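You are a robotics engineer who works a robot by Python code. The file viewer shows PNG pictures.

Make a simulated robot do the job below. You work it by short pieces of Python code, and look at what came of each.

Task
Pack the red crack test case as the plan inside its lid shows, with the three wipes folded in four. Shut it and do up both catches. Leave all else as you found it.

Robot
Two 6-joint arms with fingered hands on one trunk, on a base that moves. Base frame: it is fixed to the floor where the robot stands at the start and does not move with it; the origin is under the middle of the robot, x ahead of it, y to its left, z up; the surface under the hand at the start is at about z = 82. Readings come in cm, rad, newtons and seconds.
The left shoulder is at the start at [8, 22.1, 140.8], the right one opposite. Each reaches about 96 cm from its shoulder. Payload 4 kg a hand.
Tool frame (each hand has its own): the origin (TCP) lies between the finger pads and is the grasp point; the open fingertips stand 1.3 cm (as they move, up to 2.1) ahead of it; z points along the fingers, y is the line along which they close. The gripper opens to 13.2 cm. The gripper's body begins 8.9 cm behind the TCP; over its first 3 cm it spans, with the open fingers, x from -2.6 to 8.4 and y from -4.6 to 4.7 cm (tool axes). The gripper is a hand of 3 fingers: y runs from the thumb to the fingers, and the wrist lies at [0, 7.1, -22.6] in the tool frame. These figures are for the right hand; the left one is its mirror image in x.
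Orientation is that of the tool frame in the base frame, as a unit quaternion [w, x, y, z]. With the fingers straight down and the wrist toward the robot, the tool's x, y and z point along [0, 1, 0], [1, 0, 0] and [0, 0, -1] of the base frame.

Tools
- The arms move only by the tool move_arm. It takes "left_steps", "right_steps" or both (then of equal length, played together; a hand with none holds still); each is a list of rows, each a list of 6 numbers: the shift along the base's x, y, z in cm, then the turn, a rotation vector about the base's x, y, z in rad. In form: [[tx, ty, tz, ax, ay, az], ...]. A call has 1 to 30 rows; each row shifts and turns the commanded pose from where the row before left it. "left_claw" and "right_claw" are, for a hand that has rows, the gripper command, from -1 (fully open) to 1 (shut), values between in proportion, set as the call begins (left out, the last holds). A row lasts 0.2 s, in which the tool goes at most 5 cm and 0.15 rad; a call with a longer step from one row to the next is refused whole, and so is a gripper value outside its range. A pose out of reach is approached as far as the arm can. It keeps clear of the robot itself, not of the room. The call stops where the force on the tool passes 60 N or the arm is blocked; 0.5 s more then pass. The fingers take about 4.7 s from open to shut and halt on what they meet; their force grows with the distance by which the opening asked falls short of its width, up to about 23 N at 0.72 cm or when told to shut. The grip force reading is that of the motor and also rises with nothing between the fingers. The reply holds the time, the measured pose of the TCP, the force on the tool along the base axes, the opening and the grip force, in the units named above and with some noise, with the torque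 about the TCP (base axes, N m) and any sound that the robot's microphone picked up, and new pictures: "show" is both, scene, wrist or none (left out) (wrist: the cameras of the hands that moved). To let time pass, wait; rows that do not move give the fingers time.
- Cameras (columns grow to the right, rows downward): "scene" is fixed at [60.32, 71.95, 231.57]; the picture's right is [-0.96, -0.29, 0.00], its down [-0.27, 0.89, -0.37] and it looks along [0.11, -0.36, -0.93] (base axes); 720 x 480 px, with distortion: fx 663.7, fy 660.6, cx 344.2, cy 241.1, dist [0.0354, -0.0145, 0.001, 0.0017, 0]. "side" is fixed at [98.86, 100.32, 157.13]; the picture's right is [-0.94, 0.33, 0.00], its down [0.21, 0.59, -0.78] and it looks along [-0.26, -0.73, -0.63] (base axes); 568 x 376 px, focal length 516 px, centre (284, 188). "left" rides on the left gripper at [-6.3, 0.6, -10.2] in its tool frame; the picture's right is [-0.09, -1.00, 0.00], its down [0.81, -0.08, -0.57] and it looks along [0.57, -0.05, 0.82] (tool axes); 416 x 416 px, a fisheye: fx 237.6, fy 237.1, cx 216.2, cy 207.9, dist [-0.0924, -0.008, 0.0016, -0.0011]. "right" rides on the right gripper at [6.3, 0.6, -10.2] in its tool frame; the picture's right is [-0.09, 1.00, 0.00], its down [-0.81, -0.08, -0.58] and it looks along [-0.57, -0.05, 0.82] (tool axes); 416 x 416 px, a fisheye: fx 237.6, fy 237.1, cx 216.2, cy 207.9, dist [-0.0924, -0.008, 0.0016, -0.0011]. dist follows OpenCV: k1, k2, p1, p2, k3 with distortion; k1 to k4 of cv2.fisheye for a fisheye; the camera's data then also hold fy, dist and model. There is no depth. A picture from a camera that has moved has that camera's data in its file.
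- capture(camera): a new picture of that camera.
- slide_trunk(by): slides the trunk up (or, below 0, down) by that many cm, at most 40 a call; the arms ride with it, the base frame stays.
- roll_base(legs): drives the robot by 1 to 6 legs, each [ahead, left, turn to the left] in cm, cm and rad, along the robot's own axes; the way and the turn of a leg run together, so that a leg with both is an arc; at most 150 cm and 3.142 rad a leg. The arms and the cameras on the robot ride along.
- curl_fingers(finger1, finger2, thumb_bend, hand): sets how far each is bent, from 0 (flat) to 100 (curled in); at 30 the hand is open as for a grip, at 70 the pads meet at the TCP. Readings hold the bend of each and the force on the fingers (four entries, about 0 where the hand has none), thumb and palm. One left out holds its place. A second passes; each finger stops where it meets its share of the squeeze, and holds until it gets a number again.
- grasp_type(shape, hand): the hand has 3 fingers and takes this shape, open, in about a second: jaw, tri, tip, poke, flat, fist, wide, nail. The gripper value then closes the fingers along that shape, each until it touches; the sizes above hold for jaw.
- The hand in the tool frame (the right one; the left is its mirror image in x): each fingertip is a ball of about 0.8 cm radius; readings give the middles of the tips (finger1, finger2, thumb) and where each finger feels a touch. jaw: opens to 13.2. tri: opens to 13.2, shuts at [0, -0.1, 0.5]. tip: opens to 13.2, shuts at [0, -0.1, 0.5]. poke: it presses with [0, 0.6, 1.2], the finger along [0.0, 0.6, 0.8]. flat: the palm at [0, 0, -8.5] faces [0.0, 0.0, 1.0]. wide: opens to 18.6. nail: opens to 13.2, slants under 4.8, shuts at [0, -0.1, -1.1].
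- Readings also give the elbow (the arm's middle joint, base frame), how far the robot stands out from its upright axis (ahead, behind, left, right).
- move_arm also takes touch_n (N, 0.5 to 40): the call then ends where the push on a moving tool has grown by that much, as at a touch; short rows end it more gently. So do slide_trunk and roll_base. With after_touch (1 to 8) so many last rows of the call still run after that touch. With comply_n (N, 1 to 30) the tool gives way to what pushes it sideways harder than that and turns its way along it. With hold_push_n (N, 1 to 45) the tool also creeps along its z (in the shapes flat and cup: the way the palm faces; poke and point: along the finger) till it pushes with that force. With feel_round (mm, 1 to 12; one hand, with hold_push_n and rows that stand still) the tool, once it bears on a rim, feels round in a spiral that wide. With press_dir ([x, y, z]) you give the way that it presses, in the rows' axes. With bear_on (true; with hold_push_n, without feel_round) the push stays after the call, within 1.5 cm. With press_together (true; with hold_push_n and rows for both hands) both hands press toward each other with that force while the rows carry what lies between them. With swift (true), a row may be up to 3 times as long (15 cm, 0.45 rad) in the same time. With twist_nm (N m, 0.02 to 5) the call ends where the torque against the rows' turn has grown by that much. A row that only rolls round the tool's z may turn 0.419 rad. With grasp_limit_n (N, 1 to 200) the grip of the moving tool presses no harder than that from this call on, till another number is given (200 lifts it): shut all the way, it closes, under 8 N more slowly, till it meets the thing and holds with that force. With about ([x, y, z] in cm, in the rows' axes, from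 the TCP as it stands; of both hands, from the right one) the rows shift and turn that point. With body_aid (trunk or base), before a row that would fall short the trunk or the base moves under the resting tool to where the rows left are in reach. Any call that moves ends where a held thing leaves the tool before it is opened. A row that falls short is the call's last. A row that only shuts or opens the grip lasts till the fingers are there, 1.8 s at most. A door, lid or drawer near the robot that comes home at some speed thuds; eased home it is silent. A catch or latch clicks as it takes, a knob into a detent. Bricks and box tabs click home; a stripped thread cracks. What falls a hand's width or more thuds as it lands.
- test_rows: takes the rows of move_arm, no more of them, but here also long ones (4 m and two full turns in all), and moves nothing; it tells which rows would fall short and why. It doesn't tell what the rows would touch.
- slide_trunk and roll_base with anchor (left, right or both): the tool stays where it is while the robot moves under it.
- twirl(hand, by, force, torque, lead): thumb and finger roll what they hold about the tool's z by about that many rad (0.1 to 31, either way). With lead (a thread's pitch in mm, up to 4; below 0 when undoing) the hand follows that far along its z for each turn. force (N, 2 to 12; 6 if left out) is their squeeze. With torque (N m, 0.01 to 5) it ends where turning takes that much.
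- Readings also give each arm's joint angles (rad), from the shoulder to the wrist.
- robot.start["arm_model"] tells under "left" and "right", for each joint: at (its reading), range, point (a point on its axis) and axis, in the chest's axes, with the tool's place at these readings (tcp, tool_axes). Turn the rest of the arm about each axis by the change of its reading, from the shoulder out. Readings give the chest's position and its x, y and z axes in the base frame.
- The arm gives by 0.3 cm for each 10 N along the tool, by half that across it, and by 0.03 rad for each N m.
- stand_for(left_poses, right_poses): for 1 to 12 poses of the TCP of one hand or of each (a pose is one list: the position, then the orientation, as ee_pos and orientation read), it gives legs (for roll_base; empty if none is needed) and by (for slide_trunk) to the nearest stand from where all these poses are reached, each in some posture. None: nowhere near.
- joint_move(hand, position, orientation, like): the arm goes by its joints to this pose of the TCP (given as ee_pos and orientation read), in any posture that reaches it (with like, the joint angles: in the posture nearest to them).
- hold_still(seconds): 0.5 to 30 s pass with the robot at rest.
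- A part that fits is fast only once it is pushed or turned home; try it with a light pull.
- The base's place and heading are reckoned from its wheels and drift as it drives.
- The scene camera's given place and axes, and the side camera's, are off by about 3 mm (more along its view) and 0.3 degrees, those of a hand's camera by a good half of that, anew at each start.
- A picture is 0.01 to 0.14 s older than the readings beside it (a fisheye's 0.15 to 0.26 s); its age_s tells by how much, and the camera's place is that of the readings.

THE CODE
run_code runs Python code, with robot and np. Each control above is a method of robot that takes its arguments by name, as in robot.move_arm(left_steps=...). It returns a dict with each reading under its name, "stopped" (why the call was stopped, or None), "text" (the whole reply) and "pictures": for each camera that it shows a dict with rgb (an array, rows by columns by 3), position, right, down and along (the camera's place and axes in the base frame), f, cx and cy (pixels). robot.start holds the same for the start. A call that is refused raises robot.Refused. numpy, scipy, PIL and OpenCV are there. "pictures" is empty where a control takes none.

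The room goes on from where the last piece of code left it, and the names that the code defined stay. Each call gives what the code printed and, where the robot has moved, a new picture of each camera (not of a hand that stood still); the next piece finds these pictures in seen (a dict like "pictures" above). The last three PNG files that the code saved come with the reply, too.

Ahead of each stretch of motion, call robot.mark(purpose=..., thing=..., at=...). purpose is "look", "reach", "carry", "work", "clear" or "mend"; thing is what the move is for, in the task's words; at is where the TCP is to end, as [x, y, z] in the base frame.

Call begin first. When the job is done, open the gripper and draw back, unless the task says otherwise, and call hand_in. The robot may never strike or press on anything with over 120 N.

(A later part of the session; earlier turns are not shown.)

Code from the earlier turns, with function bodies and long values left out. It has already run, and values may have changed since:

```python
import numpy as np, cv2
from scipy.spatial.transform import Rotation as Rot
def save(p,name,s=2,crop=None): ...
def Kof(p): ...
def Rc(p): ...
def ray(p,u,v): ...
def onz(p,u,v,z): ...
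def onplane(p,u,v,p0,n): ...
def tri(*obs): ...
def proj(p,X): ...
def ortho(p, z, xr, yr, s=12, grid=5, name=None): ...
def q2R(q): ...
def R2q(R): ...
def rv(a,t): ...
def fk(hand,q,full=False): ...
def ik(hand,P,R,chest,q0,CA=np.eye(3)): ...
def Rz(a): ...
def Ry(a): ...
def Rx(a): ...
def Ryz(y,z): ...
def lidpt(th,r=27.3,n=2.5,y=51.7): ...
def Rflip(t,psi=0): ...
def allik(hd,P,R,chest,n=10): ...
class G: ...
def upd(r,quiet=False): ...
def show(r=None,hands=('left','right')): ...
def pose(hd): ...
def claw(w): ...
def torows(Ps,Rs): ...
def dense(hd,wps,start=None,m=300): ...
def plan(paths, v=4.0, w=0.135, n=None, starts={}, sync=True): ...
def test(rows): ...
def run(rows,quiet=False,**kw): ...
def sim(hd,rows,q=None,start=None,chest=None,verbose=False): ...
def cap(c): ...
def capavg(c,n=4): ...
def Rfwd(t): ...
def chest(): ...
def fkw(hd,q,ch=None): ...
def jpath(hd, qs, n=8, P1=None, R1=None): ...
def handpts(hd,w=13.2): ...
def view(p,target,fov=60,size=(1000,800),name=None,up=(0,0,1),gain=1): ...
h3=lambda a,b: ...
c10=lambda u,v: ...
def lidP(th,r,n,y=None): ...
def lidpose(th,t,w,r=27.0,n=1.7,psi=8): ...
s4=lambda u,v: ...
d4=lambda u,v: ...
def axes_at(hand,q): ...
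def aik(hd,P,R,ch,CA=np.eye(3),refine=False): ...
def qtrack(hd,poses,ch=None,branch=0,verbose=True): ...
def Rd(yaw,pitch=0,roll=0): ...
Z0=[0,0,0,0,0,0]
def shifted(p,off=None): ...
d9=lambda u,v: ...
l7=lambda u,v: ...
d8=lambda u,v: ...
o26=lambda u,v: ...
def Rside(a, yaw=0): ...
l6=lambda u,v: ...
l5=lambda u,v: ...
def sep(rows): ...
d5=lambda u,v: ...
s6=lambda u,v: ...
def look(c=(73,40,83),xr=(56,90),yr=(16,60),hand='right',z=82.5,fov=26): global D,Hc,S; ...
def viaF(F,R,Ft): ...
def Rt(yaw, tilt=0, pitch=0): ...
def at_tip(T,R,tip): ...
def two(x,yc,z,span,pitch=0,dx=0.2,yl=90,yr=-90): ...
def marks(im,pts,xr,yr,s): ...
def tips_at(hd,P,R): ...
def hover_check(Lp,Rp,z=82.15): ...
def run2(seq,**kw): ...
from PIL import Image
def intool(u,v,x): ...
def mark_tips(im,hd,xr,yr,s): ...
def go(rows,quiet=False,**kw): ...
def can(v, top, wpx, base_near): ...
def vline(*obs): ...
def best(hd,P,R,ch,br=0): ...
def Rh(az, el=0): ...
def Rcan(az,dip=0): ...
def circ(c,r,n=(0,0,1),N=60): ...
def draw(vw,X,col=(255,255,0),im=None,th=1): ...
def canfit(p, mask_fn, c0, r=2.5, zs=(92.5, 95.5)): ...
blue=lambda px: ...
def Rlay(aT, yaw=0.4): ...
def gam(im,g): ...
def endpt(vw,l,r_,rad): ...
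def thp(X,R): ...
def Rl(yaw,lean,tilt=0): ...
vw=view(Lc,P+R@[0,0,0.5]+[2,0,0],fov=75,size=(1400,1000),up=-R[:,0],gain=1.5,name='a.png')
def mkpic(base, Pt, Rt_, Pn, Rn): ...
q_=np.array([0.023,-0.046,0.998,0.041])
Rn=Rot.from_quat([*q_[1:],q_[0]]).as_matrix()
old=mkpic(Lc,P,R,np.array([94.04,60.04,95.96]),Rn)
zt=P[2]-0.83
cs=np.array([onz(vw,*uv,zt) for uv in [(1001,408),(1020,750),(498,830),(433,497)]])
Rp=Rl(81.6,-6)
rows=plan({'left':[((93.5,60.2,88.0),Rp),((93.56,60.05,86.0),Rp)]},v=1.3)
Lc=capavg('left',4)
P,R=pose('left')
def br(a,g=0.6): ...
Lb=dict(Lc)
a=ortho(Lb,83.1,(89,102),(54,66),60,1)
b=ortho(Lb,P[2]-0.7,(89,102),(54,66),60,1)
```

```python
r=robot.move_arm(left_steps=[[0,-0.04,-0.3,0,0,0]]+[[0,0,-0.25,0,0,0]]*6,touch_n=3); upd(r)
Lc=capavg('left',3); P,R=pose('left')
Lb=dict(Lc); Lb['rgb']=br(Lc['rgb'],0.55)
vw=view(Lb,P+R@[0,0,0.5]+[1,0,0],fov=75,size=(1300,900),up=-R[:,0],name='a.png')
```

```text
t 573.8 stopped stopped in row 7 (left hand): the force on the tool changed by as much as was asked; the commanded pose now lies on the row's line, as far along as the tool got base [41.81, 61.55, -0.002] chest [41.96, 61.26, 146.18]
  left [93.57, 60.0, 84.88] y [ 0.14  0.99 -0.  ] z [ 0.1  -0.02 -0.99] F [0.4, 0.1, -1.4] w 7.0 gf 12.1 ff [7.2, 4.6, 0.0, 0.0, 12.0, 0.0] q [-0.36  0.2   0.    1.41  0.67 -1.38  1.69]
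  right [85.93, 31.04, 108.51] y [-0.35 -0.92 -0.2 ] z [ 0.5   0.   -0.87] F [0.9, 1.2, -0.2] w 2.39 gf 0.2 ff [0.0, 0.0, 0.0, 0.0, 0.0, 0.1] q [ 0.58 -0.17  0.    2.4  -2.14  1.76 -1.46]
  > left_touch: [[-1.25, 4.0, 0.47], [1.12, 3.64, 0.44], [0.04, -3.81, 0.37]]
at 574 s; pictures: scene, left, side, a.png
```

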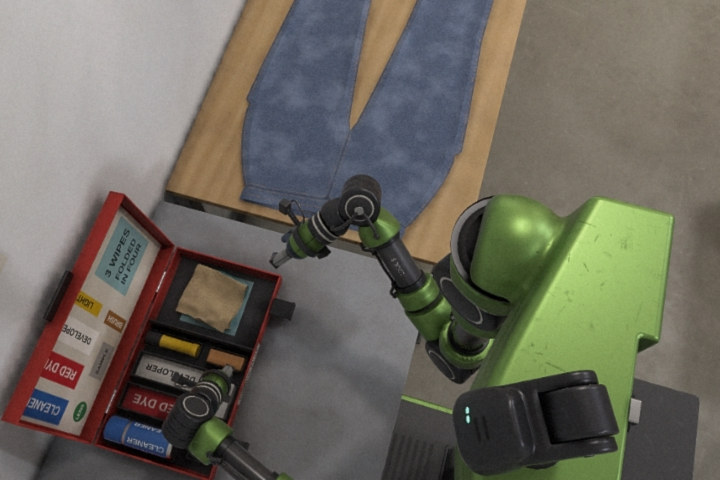

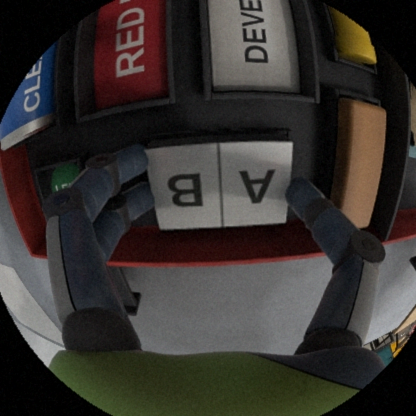

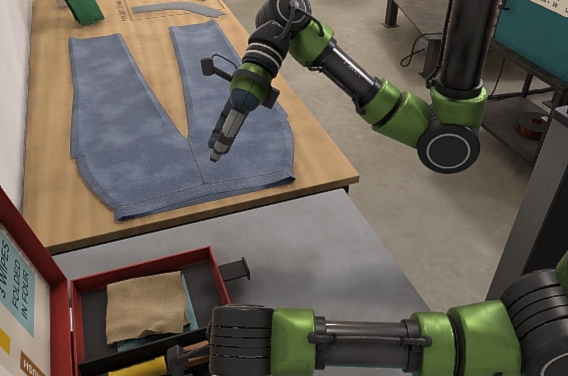

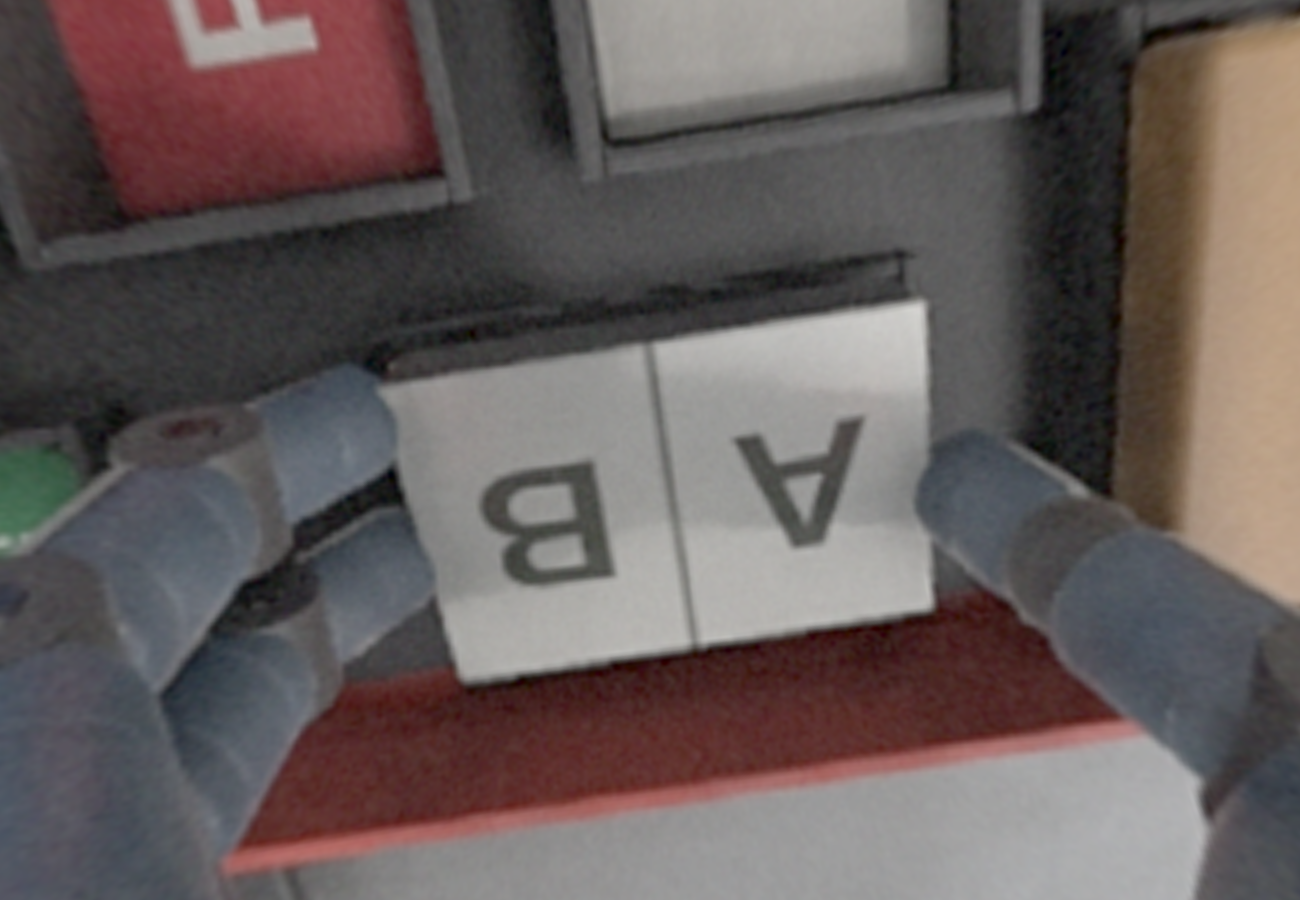

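```python
robot.mark(purpose='clear',thing='sample',at=[94.5,64,94])
r=robot.move_arm(left_steps=[Z0]*2,left_claw=claw(8.5)); upd(r)
rows=plan({'left':[((93.7,60.1,88.5),Rl(81.6,-6)),((94.5,64.5,94.5),Rt(88,0,0))]},v=3.0)
go(rows)
Lc=capavg('left',4)
Lb=dict(Lc); Lb['rgb']=br(Lc['rgb'],0.55)
a=ortho(Lb,83.9,(88,102),(53,76),60,1,'a.png')
sc=capavg('scene'); view(shifted(sc),(97,60,84),fov=14,size=(1000,800),up=(1,0,0),name='b.png',gain=1.3);
```

```text
t 575.1 stopped None base [41.81, 61.55, -0.002] chest [41.94, 61.26, 146.19]
  left [93.56, 60.0, 84.9] y [ 0.14  0.99 -0.  ] z [ 0.1  -0.02 -0.99] F [-0.1, -0.1, -0.4] w 8.34 gf 0.0 ff [0.0, 0.0, 0.1, 0.0, 0.1, 0.0] q [-0.36  0.2   0.    1.4   0.67 -1.38  1.69]
  right [85.9, 31.04, 108.52] y [-0.35 -0.92 -0.2 ] z [ 0.5   0.   -0.87] F [0.6, 1.1, 0.2] w 2.39 gf 0.0 ff [0.0, 0.1, 0.0, 0.0, 0.0, 0.0] q [ 0.58 -0.17  0.    2.4  -2.14  1.76 -1.46]
TEST 5 rows: every row is in reach
left fingertips at the last pose, as now bent (base frame): [[95.9, 69.6, 94.0], [93.5, 69.6, 94.0], [94.3, 59.5, 94.1]]
t 576.7 stopped None base [41.81, 61.56, -0.002] chest [41.94, 61.28, 146.19]
  left [94.51, 64.5, 94.49] y [ 0.05  1.   -0.  ] z [ 0. -0. -1.] F [0.1, -0.5, -1.3] w 8.36 gf 0.1 ff [0.0, 0.0, 0.0, 0.0, 0.1, 0.1] q [-0.26  0.24  0.    1.63  0.68 -1.66  1.92]
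  right [85.89, 31.05, 108.53] y [-0.35 -0.92 -0.2 ] z [ 0.5   0.   -0.87] F [0.9, 1.2, 0.2] w 2.39 gf 0.1 ff [0.0, 0.0, 0.1, 0.1, 0.0, 0.0] q [ 0.58 -0.17  0.    2.4  -2.14  1.76 -1.46]
at 577 s; pictures: scene, left, side, a.png, b.png
```

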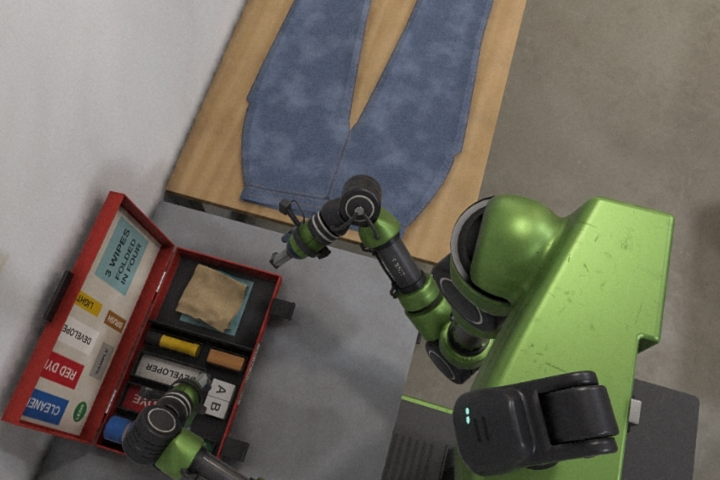

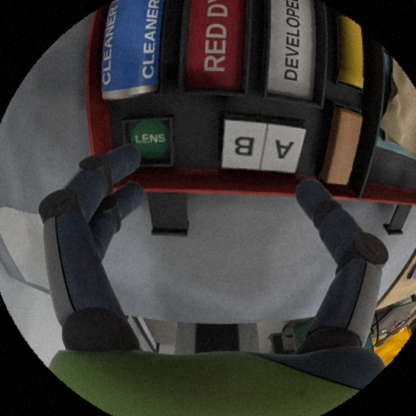

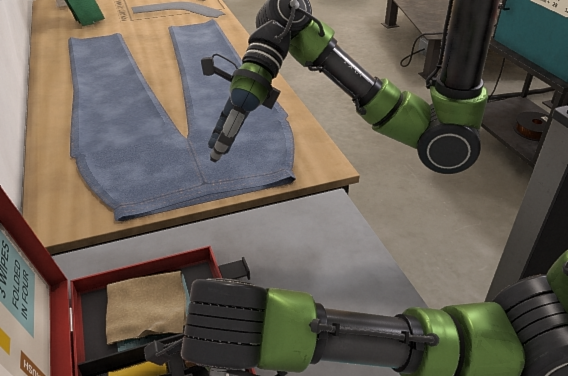

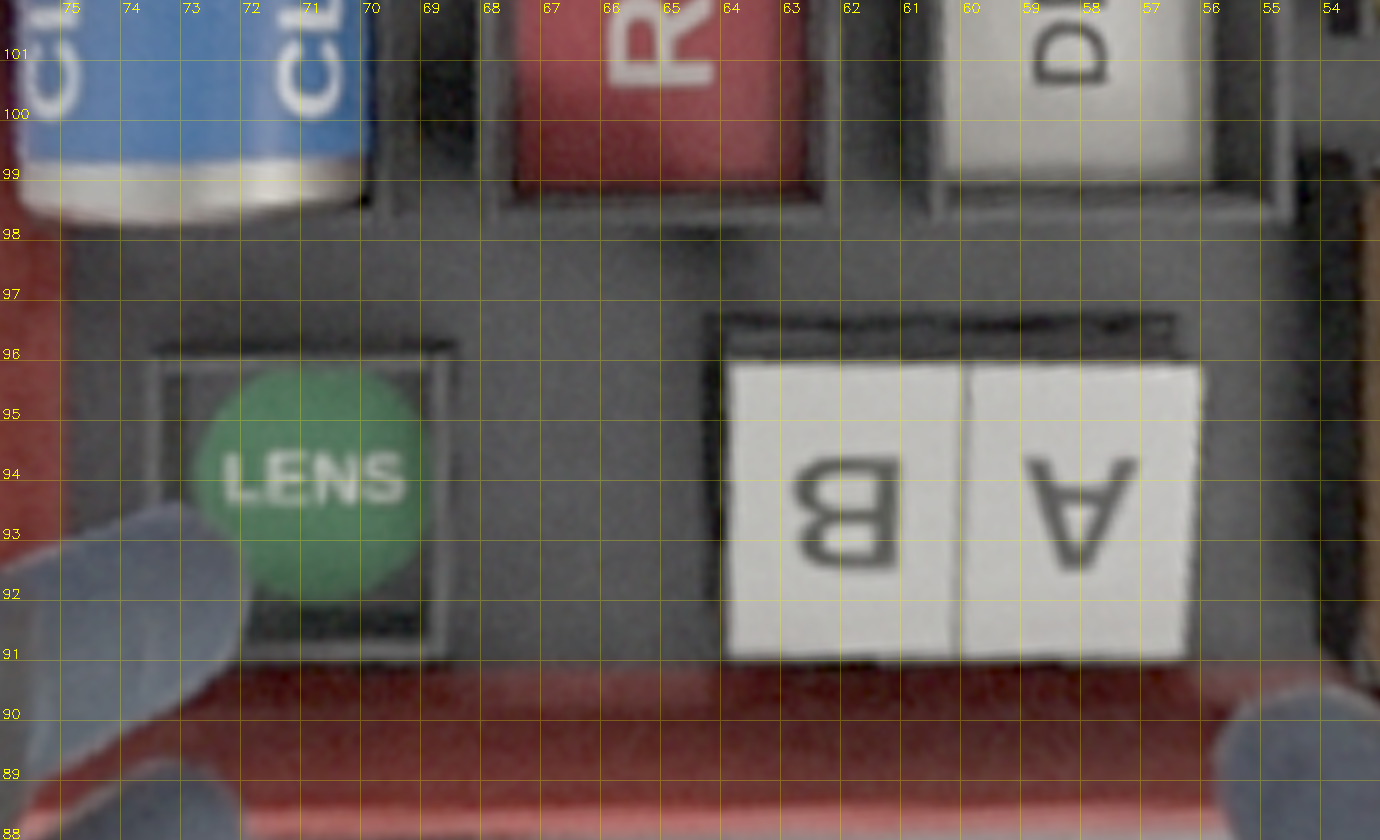

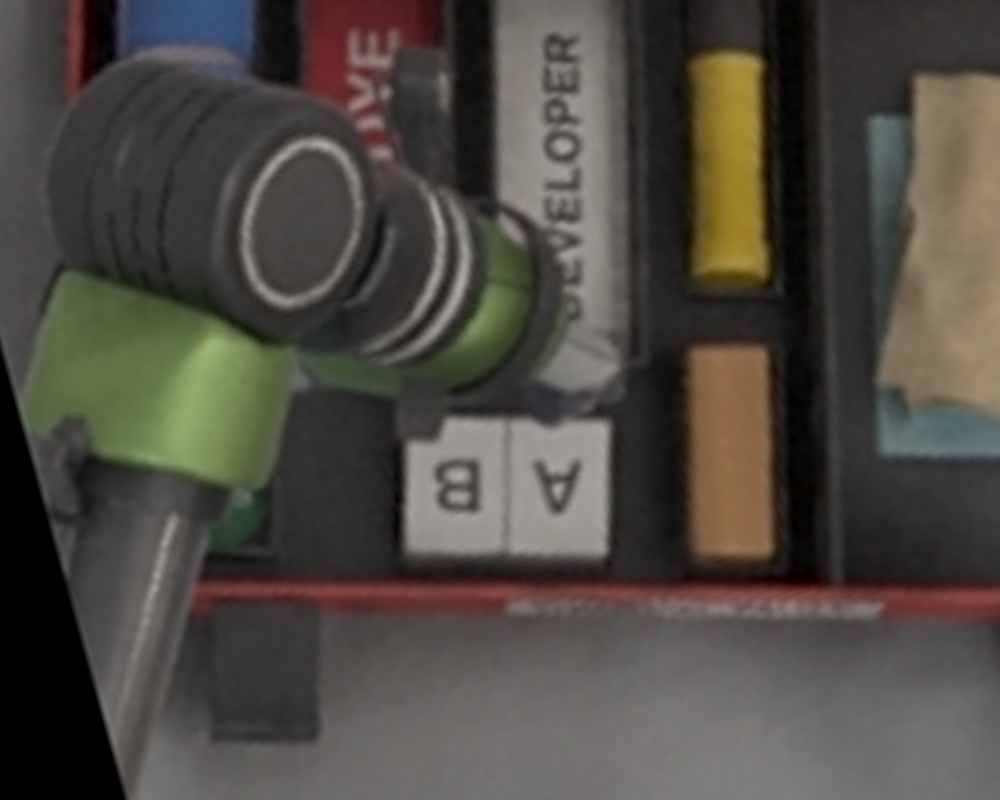

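```python
for z in (146.2,134.7):
    dz=z-146.2
    for P_,R_ in [((105.5,107,104+dz),Rt(120,0,-20)),((107,109,104+dz),Rt(120,0,-20)),((107,109,104+dz),Rt(120,0,-12)),((109.3,112.2,85.5),Rt(120,0,-12)),((109.3,112.2,85.5),Rt(120,0,0)),((109.3,112.2,85.5),Rt(135,0,-5)),((109.3,112.2,85.5),Rt(150,0,0)),((93.6,71,86),Rt(90,0,0)),((93.6,71,86),Rt(90,0,-10)),((93.6,71,92),Rt(90,0,-10))]:
        print(z,P_,best('left',np.array(P_,float),R_,[41.9,61.4,z]))
```

```text
146.2 (105.5, 107, 104.0)  0.36(j5) j0 0.58 j1 0.48 j3 1.46 j5 -1.64
146.2 (107, 109, 104.0)  0.38(j5) j0 0.60 j1 0.55 j3 1.36 j5 -1.63
146.2 (107, 109, 104.0)  0.31(j5) j0 0.57 j1 0.63 j3 1.26 j5 -1.69
146.2 (109.3, 112.2, 85.5) OUT
146.2 (109.3, 112.2, 85.5) OUT
146.2 (109.3, 112.2, 85.5) OUT
146.2 (109.3, 112.2, 85.5) OUT
146.2 (93.6, 71, 86)  0.46(j5) j0 -0.12 j1 0.17 j3 1.47 j5 -1.55
146.2 (93.6, 71, 86)  0.59(j5) j0 -0.13 j1 0.06 j3 1.59 j5 -1.42
146.2 (93.6, 71, 92)  0.45(j5) j0 -0.13 j1 0.07 j3 1.75 j5 -1.55
134.7 (105.5, 107, 92.5)  0.36(j5) j0 0.58 j1 0.48 j3 1.46 j5 -1.64
134.7 (107, 109, 92.5)  0.38(j5) j0 0.60 j1 0.55 j3 1.36 j5 -1.63
134.7 (107, 109, 92.5)  0.31(j5) j0 0.57 j1 0.63 j3 1.26 j5 -1.69
134.7 (109.3, 112.2, 85.5)  0.50(j5) j0 0.59 j1 0.74 j3 0.85 j5 -1.51
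134.7 (109.3, 112.2, 85.5)  0.22(j3) j0 0.55 j1 0.96 j3 0.47 j5 -1.48
134.7 (109.3, 112.2, 85.5)  0.60(j3) j0 0.57 j1 0.75 j3 0.85 j5 -1.40
134.7 (109.3, 112.2, 85.5)  0.62(j3) j0 0.54 j1 0.75 j3 0.87 j5 -1.30
134.7 (93.6, 71, 86)  0.21(j5) j0 -0.12 j1 0.21 j3 1.76 j5 -1.80
134.7 (93.6, 71, 86)  0.33(j5) j0 -0.13 j1 0.11 j3 1.88 j5 -1.68
134.7 (93.6, 71, 92)  0.20(j5) j0 -0.13 j1 0.17 j3 1.99 j5 -1.81
at 577 s; pictures: none, as the robot has not moved
```

```python
rows=plan({'left':[((98,82,100),Rl(102,-10)),((103.5,100,103.5),Rl(116,-13)),((107.5,109.8,104),Rl(123,-12))]},v=4.2)
robot.mark(purpose='reach',thing='lens',at=[107.5,109.8,92.5])
if go(rows,left_claw=claw(6.0)) is not None:
    r=robot.slide_trunk(by=-11.5); upd(r)
    Lc=capavg('left',4); P,R=pose('left')
    Lb=dict(Lc); Lb['rgb']=br(Lc['rgb'],0.65)
    vw=view(Lb,(109.3,112.2,84),fov=40,size=(1000,900),up=-R[:,0],name='a.png'); print(Lc['position'])
```

```text
TEST 13 rows: every row is in reach
left fingertips at the last pose, as now bent (base frame): [[105.8, 114.8, 103.7], [103.9, 113.4, 103.2], [110.4, 105.6, 103.6]]
t 580.3 stopped None base [41.81, 61.56, -0.002] chest [42.01, 61.45, 146.19]
  left [107.53, 109.9, 103.89] y [-0.55  0.84  0.  ] z [ 0.17  0.12 -0.98] F [1.0, 0.7, -2.3] w 6.01 gf 0.0 ff [0.1, 0.1, 0.0, 0.1, 0.1, 0.0] q [ 0.54  0.61  0.    1.32  0.69 -1.66  1.7 ]
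  right [85.91, 31.18, 108.55] y [-0.35 -0.92 -0.2 ] z [ 0.5   0.   -0.87] F [1.1, 1.0, 0.1] w 2.39 gf 0.1 ff [0.0, 0.0, 0.0, 0.0, 0.0, 0.1] q [ 0.58 -0.17  0.    2.4  -2.14  1.76 -1.46]
t 582.2 stopped None base [41.81, 61.56, -0.002] chest [42.01, 61.43, 134.71]
  left [107.5, 109.8, 92.53] y [-0.55  0.84  0.  ] z [ 0.17  0.12 -0.98] F [0.8, 0.7, -1.7] w 6.01 gf 0.0 ff [0.0, 0.1, 0.0, 0.1, 0.0, 0.1] q [ 0.54  0.61  0.    1.32  0.69 -1.66  1.7 ]
  right [85.95, 31.12, 97.15] y [-0.35 -0.91 -0.2 ] z [ 0.5   0.   -0.87] F [1.2, 1.1, 0.7] w 2.39 gf 0.0 ff [0.1, 0.1, 0.0, 0.0, 0.0, 0.1] q [ 0.58 -0.17  0.    2.41 -2.14  1.76 -1.46]
[110.63 112.52 103.84]
at 582 s; pictures: scene, right, left, side, a.png
```

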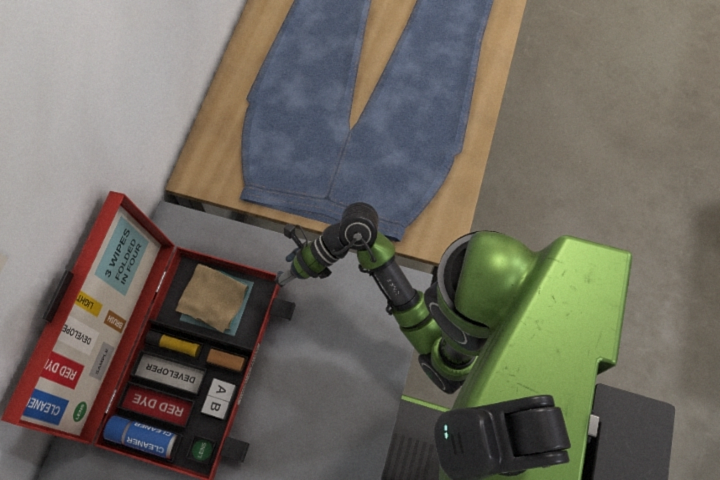

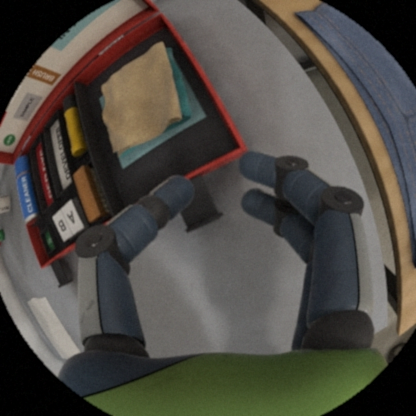

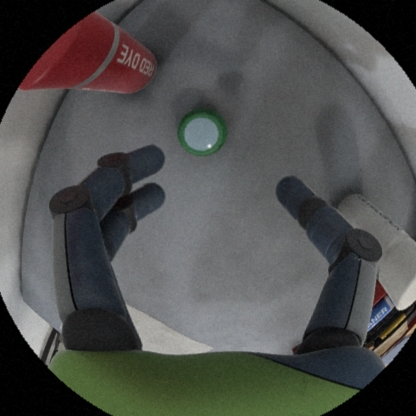

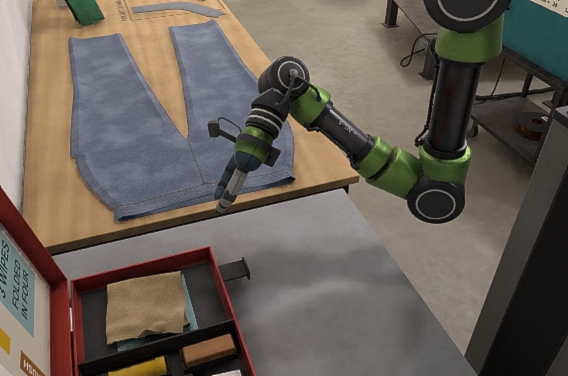

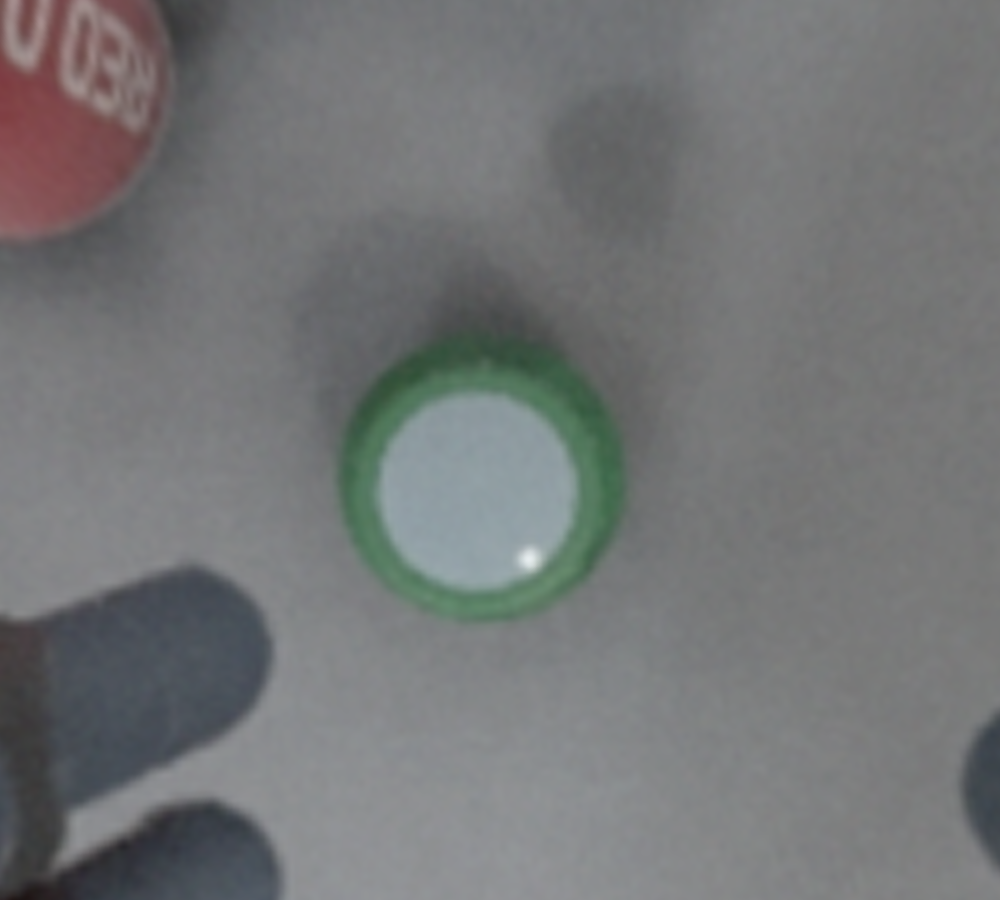

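```python
for z in (83,83.5,84,84.5,85,85.5,86):
    cb=onz(vw,483,476,z); ct=onz(vw,478,492,z)
    print(z,cb[:2].round(2),np.linalg.norm(onz(vw,340,476,z)-onz(vw,626,476,z)).round(2),'|',ct[:2].round(2),np.linalg.norm(onz(vw,478,364,z)-onz(vw,478,621,z)).round(2),np.linalg.norm(onz(vw,378,492,z)-onz(vw,578,492,z)).round(2))
Rr=capavg('right',4)
view(Rr,(109.3,112.2,84),fov=14,size=(700,600),name='a.png',gain=1.6);
Lb=dict(Lc); Lb['rgb']=br(Lc['rgb'],0.8)
v2=view(Lb,(110.5,122.3,89),fov=75,size=(900,900),name='b.png')
```

```text
83 [108.76 112.18] 4.36 | [108.51 112.11] 3.93 3.05
83.5 [108.8  112.19] 4.25 | [108.56 112.12] 3.84 2.98
84 [108.85 112.2 ] 4.15 | [108.61 112.13] 3.74 2.9
84.5 [108.89 112.2 ] 4.04 | [108.66 112.14] 3.65 2.83
85 [108.94 112.21] 3.94 | [108.72 112.15] 3.56 2.76
85.5 [108.98 112.22] 3.84 | [108.77 112.16] 3.46 2.68
86 [109.03 112.23] 3.73 | [108.82 112.17] 3.37 2.61
at 582 s; pictures: a.png, b.png
```

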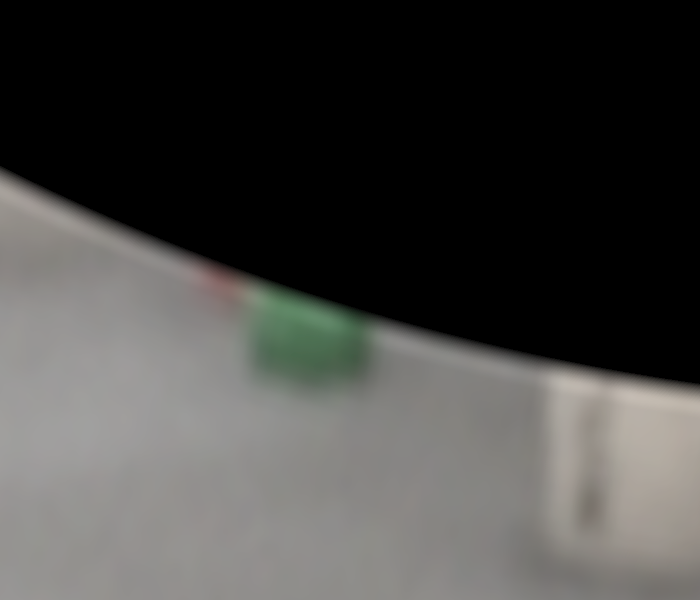

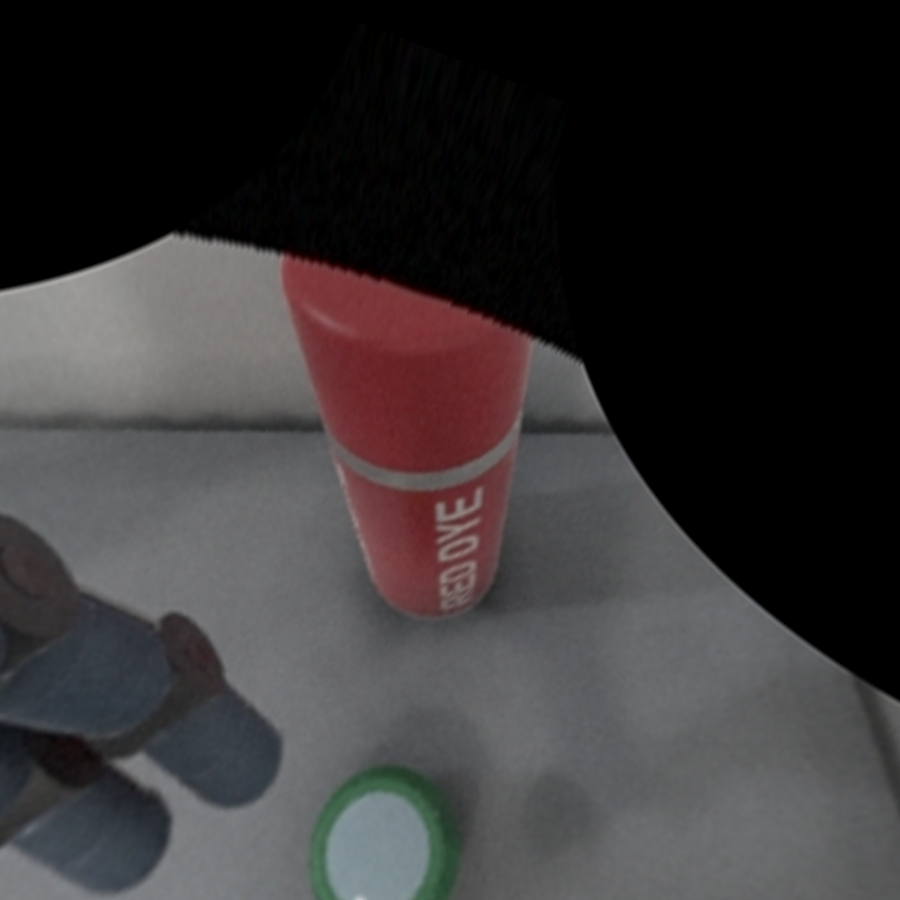

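```python
print(onz(v2,433,617,81.6), canfit(Lc,lambda px:(px[:,0]>px[:,1]*1.5),(110.3,122.3),r=2.4,zs=(85,91)))
Rg=Rl(123,-6); Pl=np.array([108.85,112.2,84.5])+0.18*Rg[:,1]-Rg@[0,0.0,0.5]; print(Pl,best('left',Pl,Rg,chest()[0]))
rows=plan({'left':[(Pl+[-0.3,-0.4,4.0],Rl(123,-8)),(Pl+[0,0,1.5],Rg),(Pl,Rg)]},v=2.0)
robot.mark(purpose='reach',thing='lens',at=list(Pl.round(1)))
go(rows)
Lc=capavg('left',4); P,R=pose('left')
Lb=dict(Lc); Lb['rgb']=br(Lc['rgb'],0.65)
vw=view(Lb,(108.85,112.2,84),fov=55,size=(1200,900),up=(0,0,1),name='a.png'); print(Lc['position'])
```

```text
[109.89 119.52  81.6 ] [[ 86.   108.98 229.49]
 [ 87.   109.06 123.8 ]
 [ 89.   109.22 127.46]
 [ 90.   109.65 123.19]
 [ 91.   109.76 121.86]]
[108.71 112.32  85.  ]  0.51(j5) j0 0.56 j1 0.76 j3 0.82 j5 -1.50
TEST 6 rows: every row is in reach
left fingertips at the last pose, as now bent (base frame): [[107.7, 116.2, 84.6], [105.7, 114.9, 84.3], [110.9, 109.1, 84.6]]
t 584.0 stopped None base [41.81, 61.55, -0.002] chest [41.99, 61.45, 134.72]
  left [108.72, 112.32, 84.93] y [-0.55  0.84 -0.  ] z [ 0.08  0.05 -1.  ] F [1.0, 1.0, -1.7] w 6.01 gf 0.1 ff [0.1, 0.1, 0.0, 0.1, 0.1, 0.1] q [ 0.56  0.75  0.    0.86  0.7  -1.52  1.54]
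  right [85.92, 31.15, 97.07] y [-0.35 -0.92 -0.2 ] z [ 0.5   0.   -0.87] F [1.0, 1.6, -0.1] w 2.39 gf 0.0 ff [0.0, 0.0, 0.0, 0.1, 0.0, 0.0] q [ 0.58 -0.17  0.    2.4  -2.14  1.76 -1.46]
[112.83 115.75  95.73]
at 584 s; pictures: scene, left, side, a.png
```

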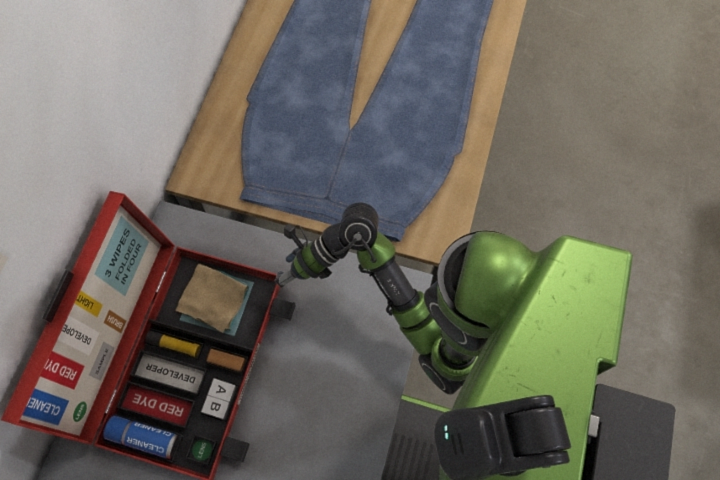

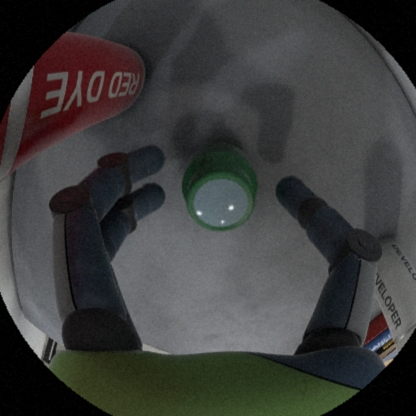

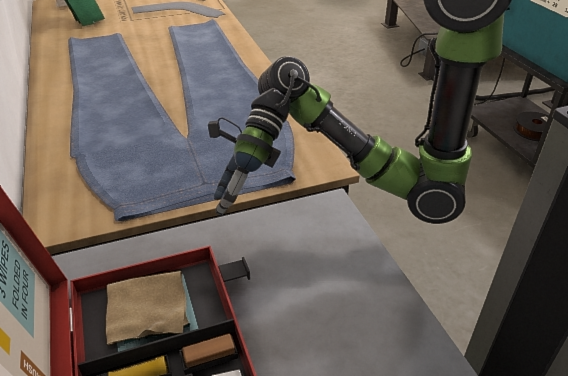

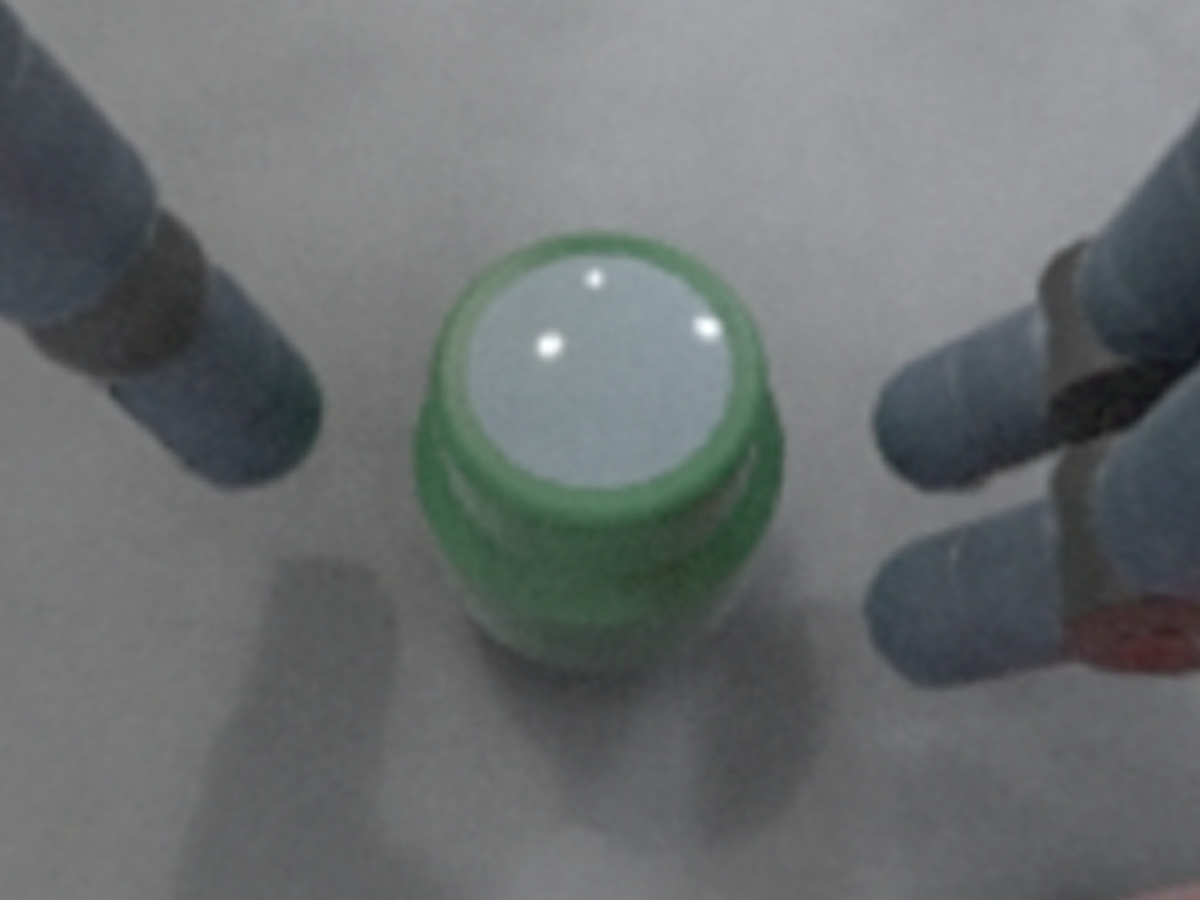

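```python
for z in (83.5,84,84.5,85,85.3,85.6,86):
    print(z,'glass',((onz(vw,600,254,z)+onz(vw,600,489,z))/2)[:2].round(2),np.linalg.norm(onz(vw,469,370,z)-onz(vw,734,370,z)).round(2),'base near',onz(vw,600,622,z)[:2].round(2),np.linalg.norm(onz(vw,600,622,z)[:2]-[108.85,112.2]).round(2),np.linalg.norm(onz(vw,414,455,z)-onz(vw,785,455,z)).round(2))
for z in (81.3,81.6,82): print(z,np.linalg.norm(onz(vw,600,675,z)[:2]-[108.85,112.2]).round(2))
print([ (P+R@np.array(c)).round(2) for c in G.last['left_fingertips']])
```

```text
83.5 glass [107.85 111.31] 3.19 base near [110.22 113.42] 1.84 4.32
84 glass [108.05 111.49] 3.06 base near [110.33 113.52] 1.98 4.14
84.5 glass [108.26 111.67] 2.93 base near [110.43 113.61] 2.12 3.96
85 glass [108.46 111.85] 2.8 base near [110.54 113.71] 2.26 3.79
85.3 glass [108.58 111.96] 2.72 base near [110.6  113.76] 2.35 3.68
85.6 glass [108.7  112.07] 2.64 base near [110.67 113.82] 2.44 3.57
86 glass [108.87 112.22] 2.54 base near [110.75 113.9 ] 2.55 3.43
81.3 1.89
81.6 1.97
82 2.06
[array([107.65, 116.26,  84.49]), array([105.62, 114.84,  84.27]), array([110.87, 109.11,  84.48])]
at 584 s; pictures: none, as the robot has not moved
```

```python
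r=robot.move_arm(left_steps=[[0,0,0.55,0,0,0],[0,0,0.5,0,0,0]],left_claw=claw(4.6)); upd(r,True)
r=robot.move_arm(left_steps=[Z0]*3,left_claw=claw(1.8),grasp_limit_n=7); upd(r)
print(G.last['left_fingertips'])
```

```text
t 586.1 stopped None base [41.81, 61.55, -0.002] chest [41.99, 61.45, 134.72]
  left [108.71, 112.34, 85.94] y [-0.55  0.84 -0.  ] z [ 0.08  0.05 -1.  ] F [0.6, 0.8, -2.2] w 2.93 gf 7.3 ff [1.0, 4.0, 0.1, 0.1, 5.1, 0.0] q [ 0.56  0.75  0.    0.89  0.7  -1.54  1.56]
  right [85.92, 31.15, 97.06] y [-0.35 -0.92 -0.2 ] z [ 0.5   0.   -0.87] F [0.9, 1.2, -0.1] w 2.39 gf 0.0 ff [0.0, 0.0, 0.0, 0.0, 0.0, 0.0] q [ 0.58 -0.17  0.    2.4  -2.14  1.76 -1.47]
  > left_touch: [[-0.69, 1.47, 0.43], [0.92, 1.79, 0.58], [0.05, -1.41, 0.29]]
[[-1.17, 2.02, 0.34], [1.18, 2.32, 0.49], [-0.05, -2.06, 0.28]]
at 586 s; pictures: scene, left, side
```

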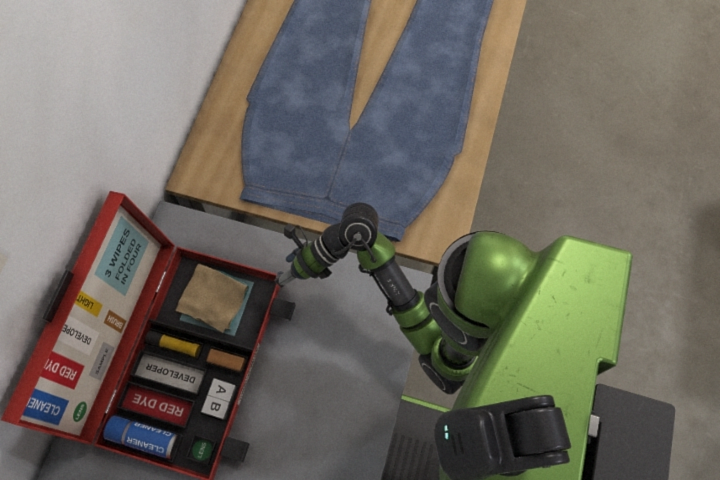

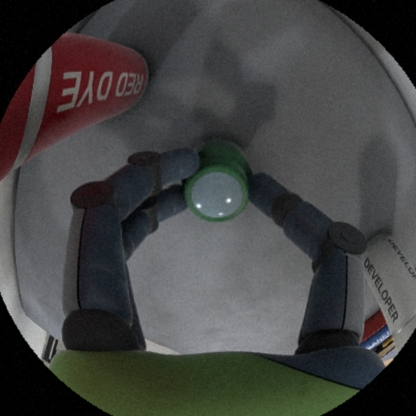

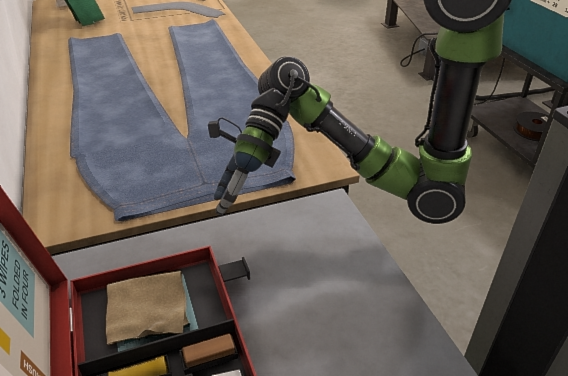

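```python
Rp=Rl(90,-6)
rows=plan({'left':[((108.3,111.6,89),Rl(122,-6)),((104,103,92.5),Rl(114,-8)),((97.5,86,93.5),Rl(100,-8)),((93.4,71.4,91.8),Rp)]},v=3.6)
robot.mark(purpose='carry',thing='lens',at=[93.4,71.4,91.8])
go(rows)
Lc=capavg('left',4); P,R=pose('left')
Lb=dict(Lc); Lb['rgb']=br(Lc['rgb'],0.55)
a=ortho(Lb,84.0,(88,101),(65,77),60,1); b=ortho(Lb,P[2]-0.05,(88,101),(65,77),60,1)
Image.fromarray(np.hstack([np.array(a),np.array(b)])).save('a.png'); print(Lc['position'],G.last['left_fingertips'])
```

```text
TEST 16 rows: every row is in reach
left fingertips at the last pose, as now bent (base frame): [[94.6, 73.4, 91.6], [92.3, 73.7, 91.2], [93.4, 69.3, 91.5]]
t 590.5 stopped None base [41.81, 61.55, -0.002] chest [41.92, 61.31, 134.72]
  left [93.45, 71.45, 91.87] y [-0.  1.  0.] z [ 0.11  0.   -0.99] F [-0.1, 0.5, -1.7] w 2.72 gf 7.9 ff [0.9, 4.4, 0.1, 0.1, 5.2, 0.0] q [-0.12  0.19  0.    1.97  0.71 -1.86  1.97]
  right [85.92, 31.04, 97.03] y [-0.35 -0.92 -0.2 ] z [ 0.5   0.   -0.87] F [1.0, 1.7, -0.1] w 2.39 gf 0.1 ff [0.0, 0.0, 0.0, 0.0, 0.0, 0.0] q [ 0.58 -0.17  0.    2.4  -2.14  1.76 -1.46]
  > left_touch: [[-0.7, 1.33, 0.41], [0.9, 1.73, 0.49], [0.06, -1.65, 0.39]]
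[ 98.66  72.06 102.72] [[-1.25, 1.81, 0.37], [1.19, 2.2, 0.52], [-0.03, -2.28, 0.4]]
at 591 s; pictures: scene, left, side, a.png
```

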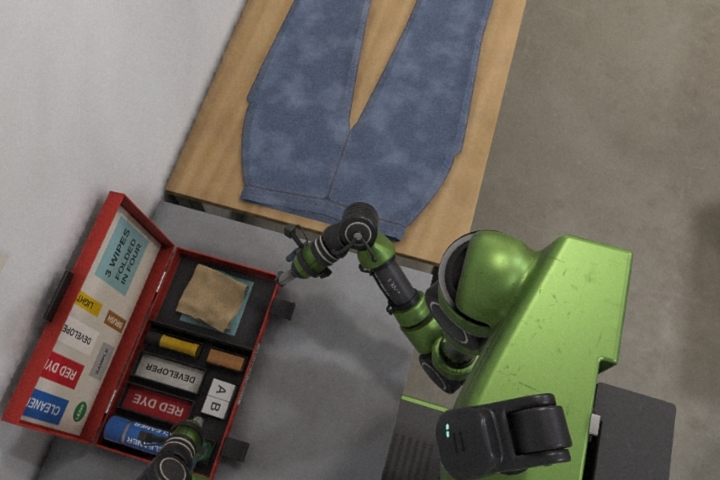

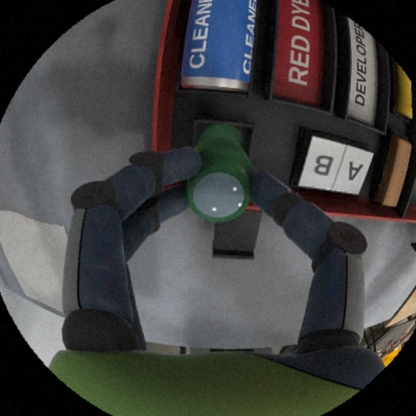

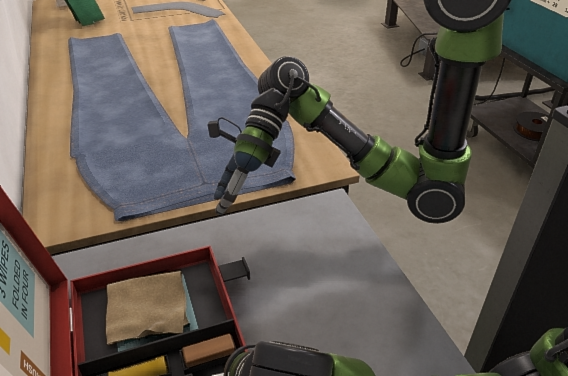

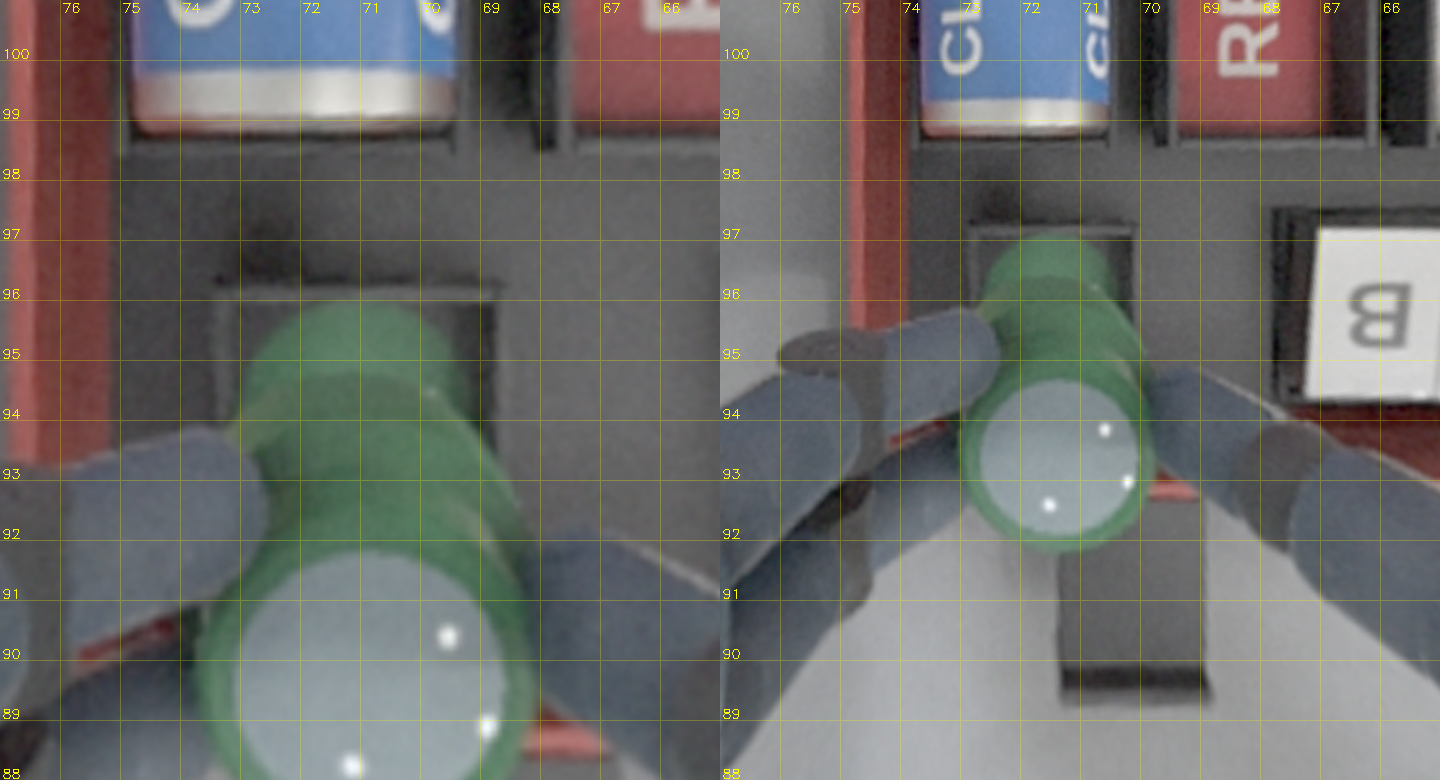

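```python
tg=P+[0.22,-0.25,0]
rows=plan({'left':[([tg[0],tg[1],90.0],Rp),([tg[0],tg[1],88.6],Rp)]},v=1.5)
robot.mark(purpose='carry',thing='lens',at=[tg[0],tg[1],86.8])
rows['left']=list(map(list,rows['left']))+[[0,0,-0.35,0,0,0]]*7
go(rows,touch_n=3)
Lc=capavg('left',4); P,R=pose('left')
Lb=dict(Lc); Lb['rgb']=br(Lc['rgb'],0.55)
vw=view(Lb,(93.7,71,84),fov=55,size=(1200,900),up=(1,0,0),name='a.png')
```

```text
TEST 10 rows: every row is in reach
left fingertips at the last pose, as now bent (base frame): [[94.9, 73.0, 85.8], [92.5, 73.4, 85.5], [93.7, 69.0, 85.7]]
t 593.3 stopped stopped in row 8 (left hand): the force on the tool changed by as much as was asked; the commanded pose now lies on the row's line, as far along as the tool got base [41.81, 61.55, -0.002] chest [41.93, 61.31, 134.71]
  left [93.59, 71.23, 87.65] y [-0.  1.  0.] z [ 0.11  0.   -0.99] F [0.1, -0.5, 0.6] w 2.79 gf 7.2 ff [1.4, 5.0, 0.0, 0.0, 6.0, 0.0] q [-0.12  0.15  0.    1.89  0.69 -1.77  1.89]
  right [85.95, 31.05, 97.01] y [-0.35 -0.92 -0.2 ] z [ 0.5   0.   -0.87] F [0.9, 1.1, 0.2] w 2.39 gf 0.1 ff [0.0, 0.1, 0.1, 0.0, 0.0, 0.0] q [ 0.58 -0.17  0.    2.4  -2.14  1.76 -1.46]
  > left_touch: [[-0.66, 1.42, 0.41], [0.96, 1.67, 0.53], [0.11, -1.59, 0.4]]
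at 593 s; pictures: scene, left, side, a.png
```

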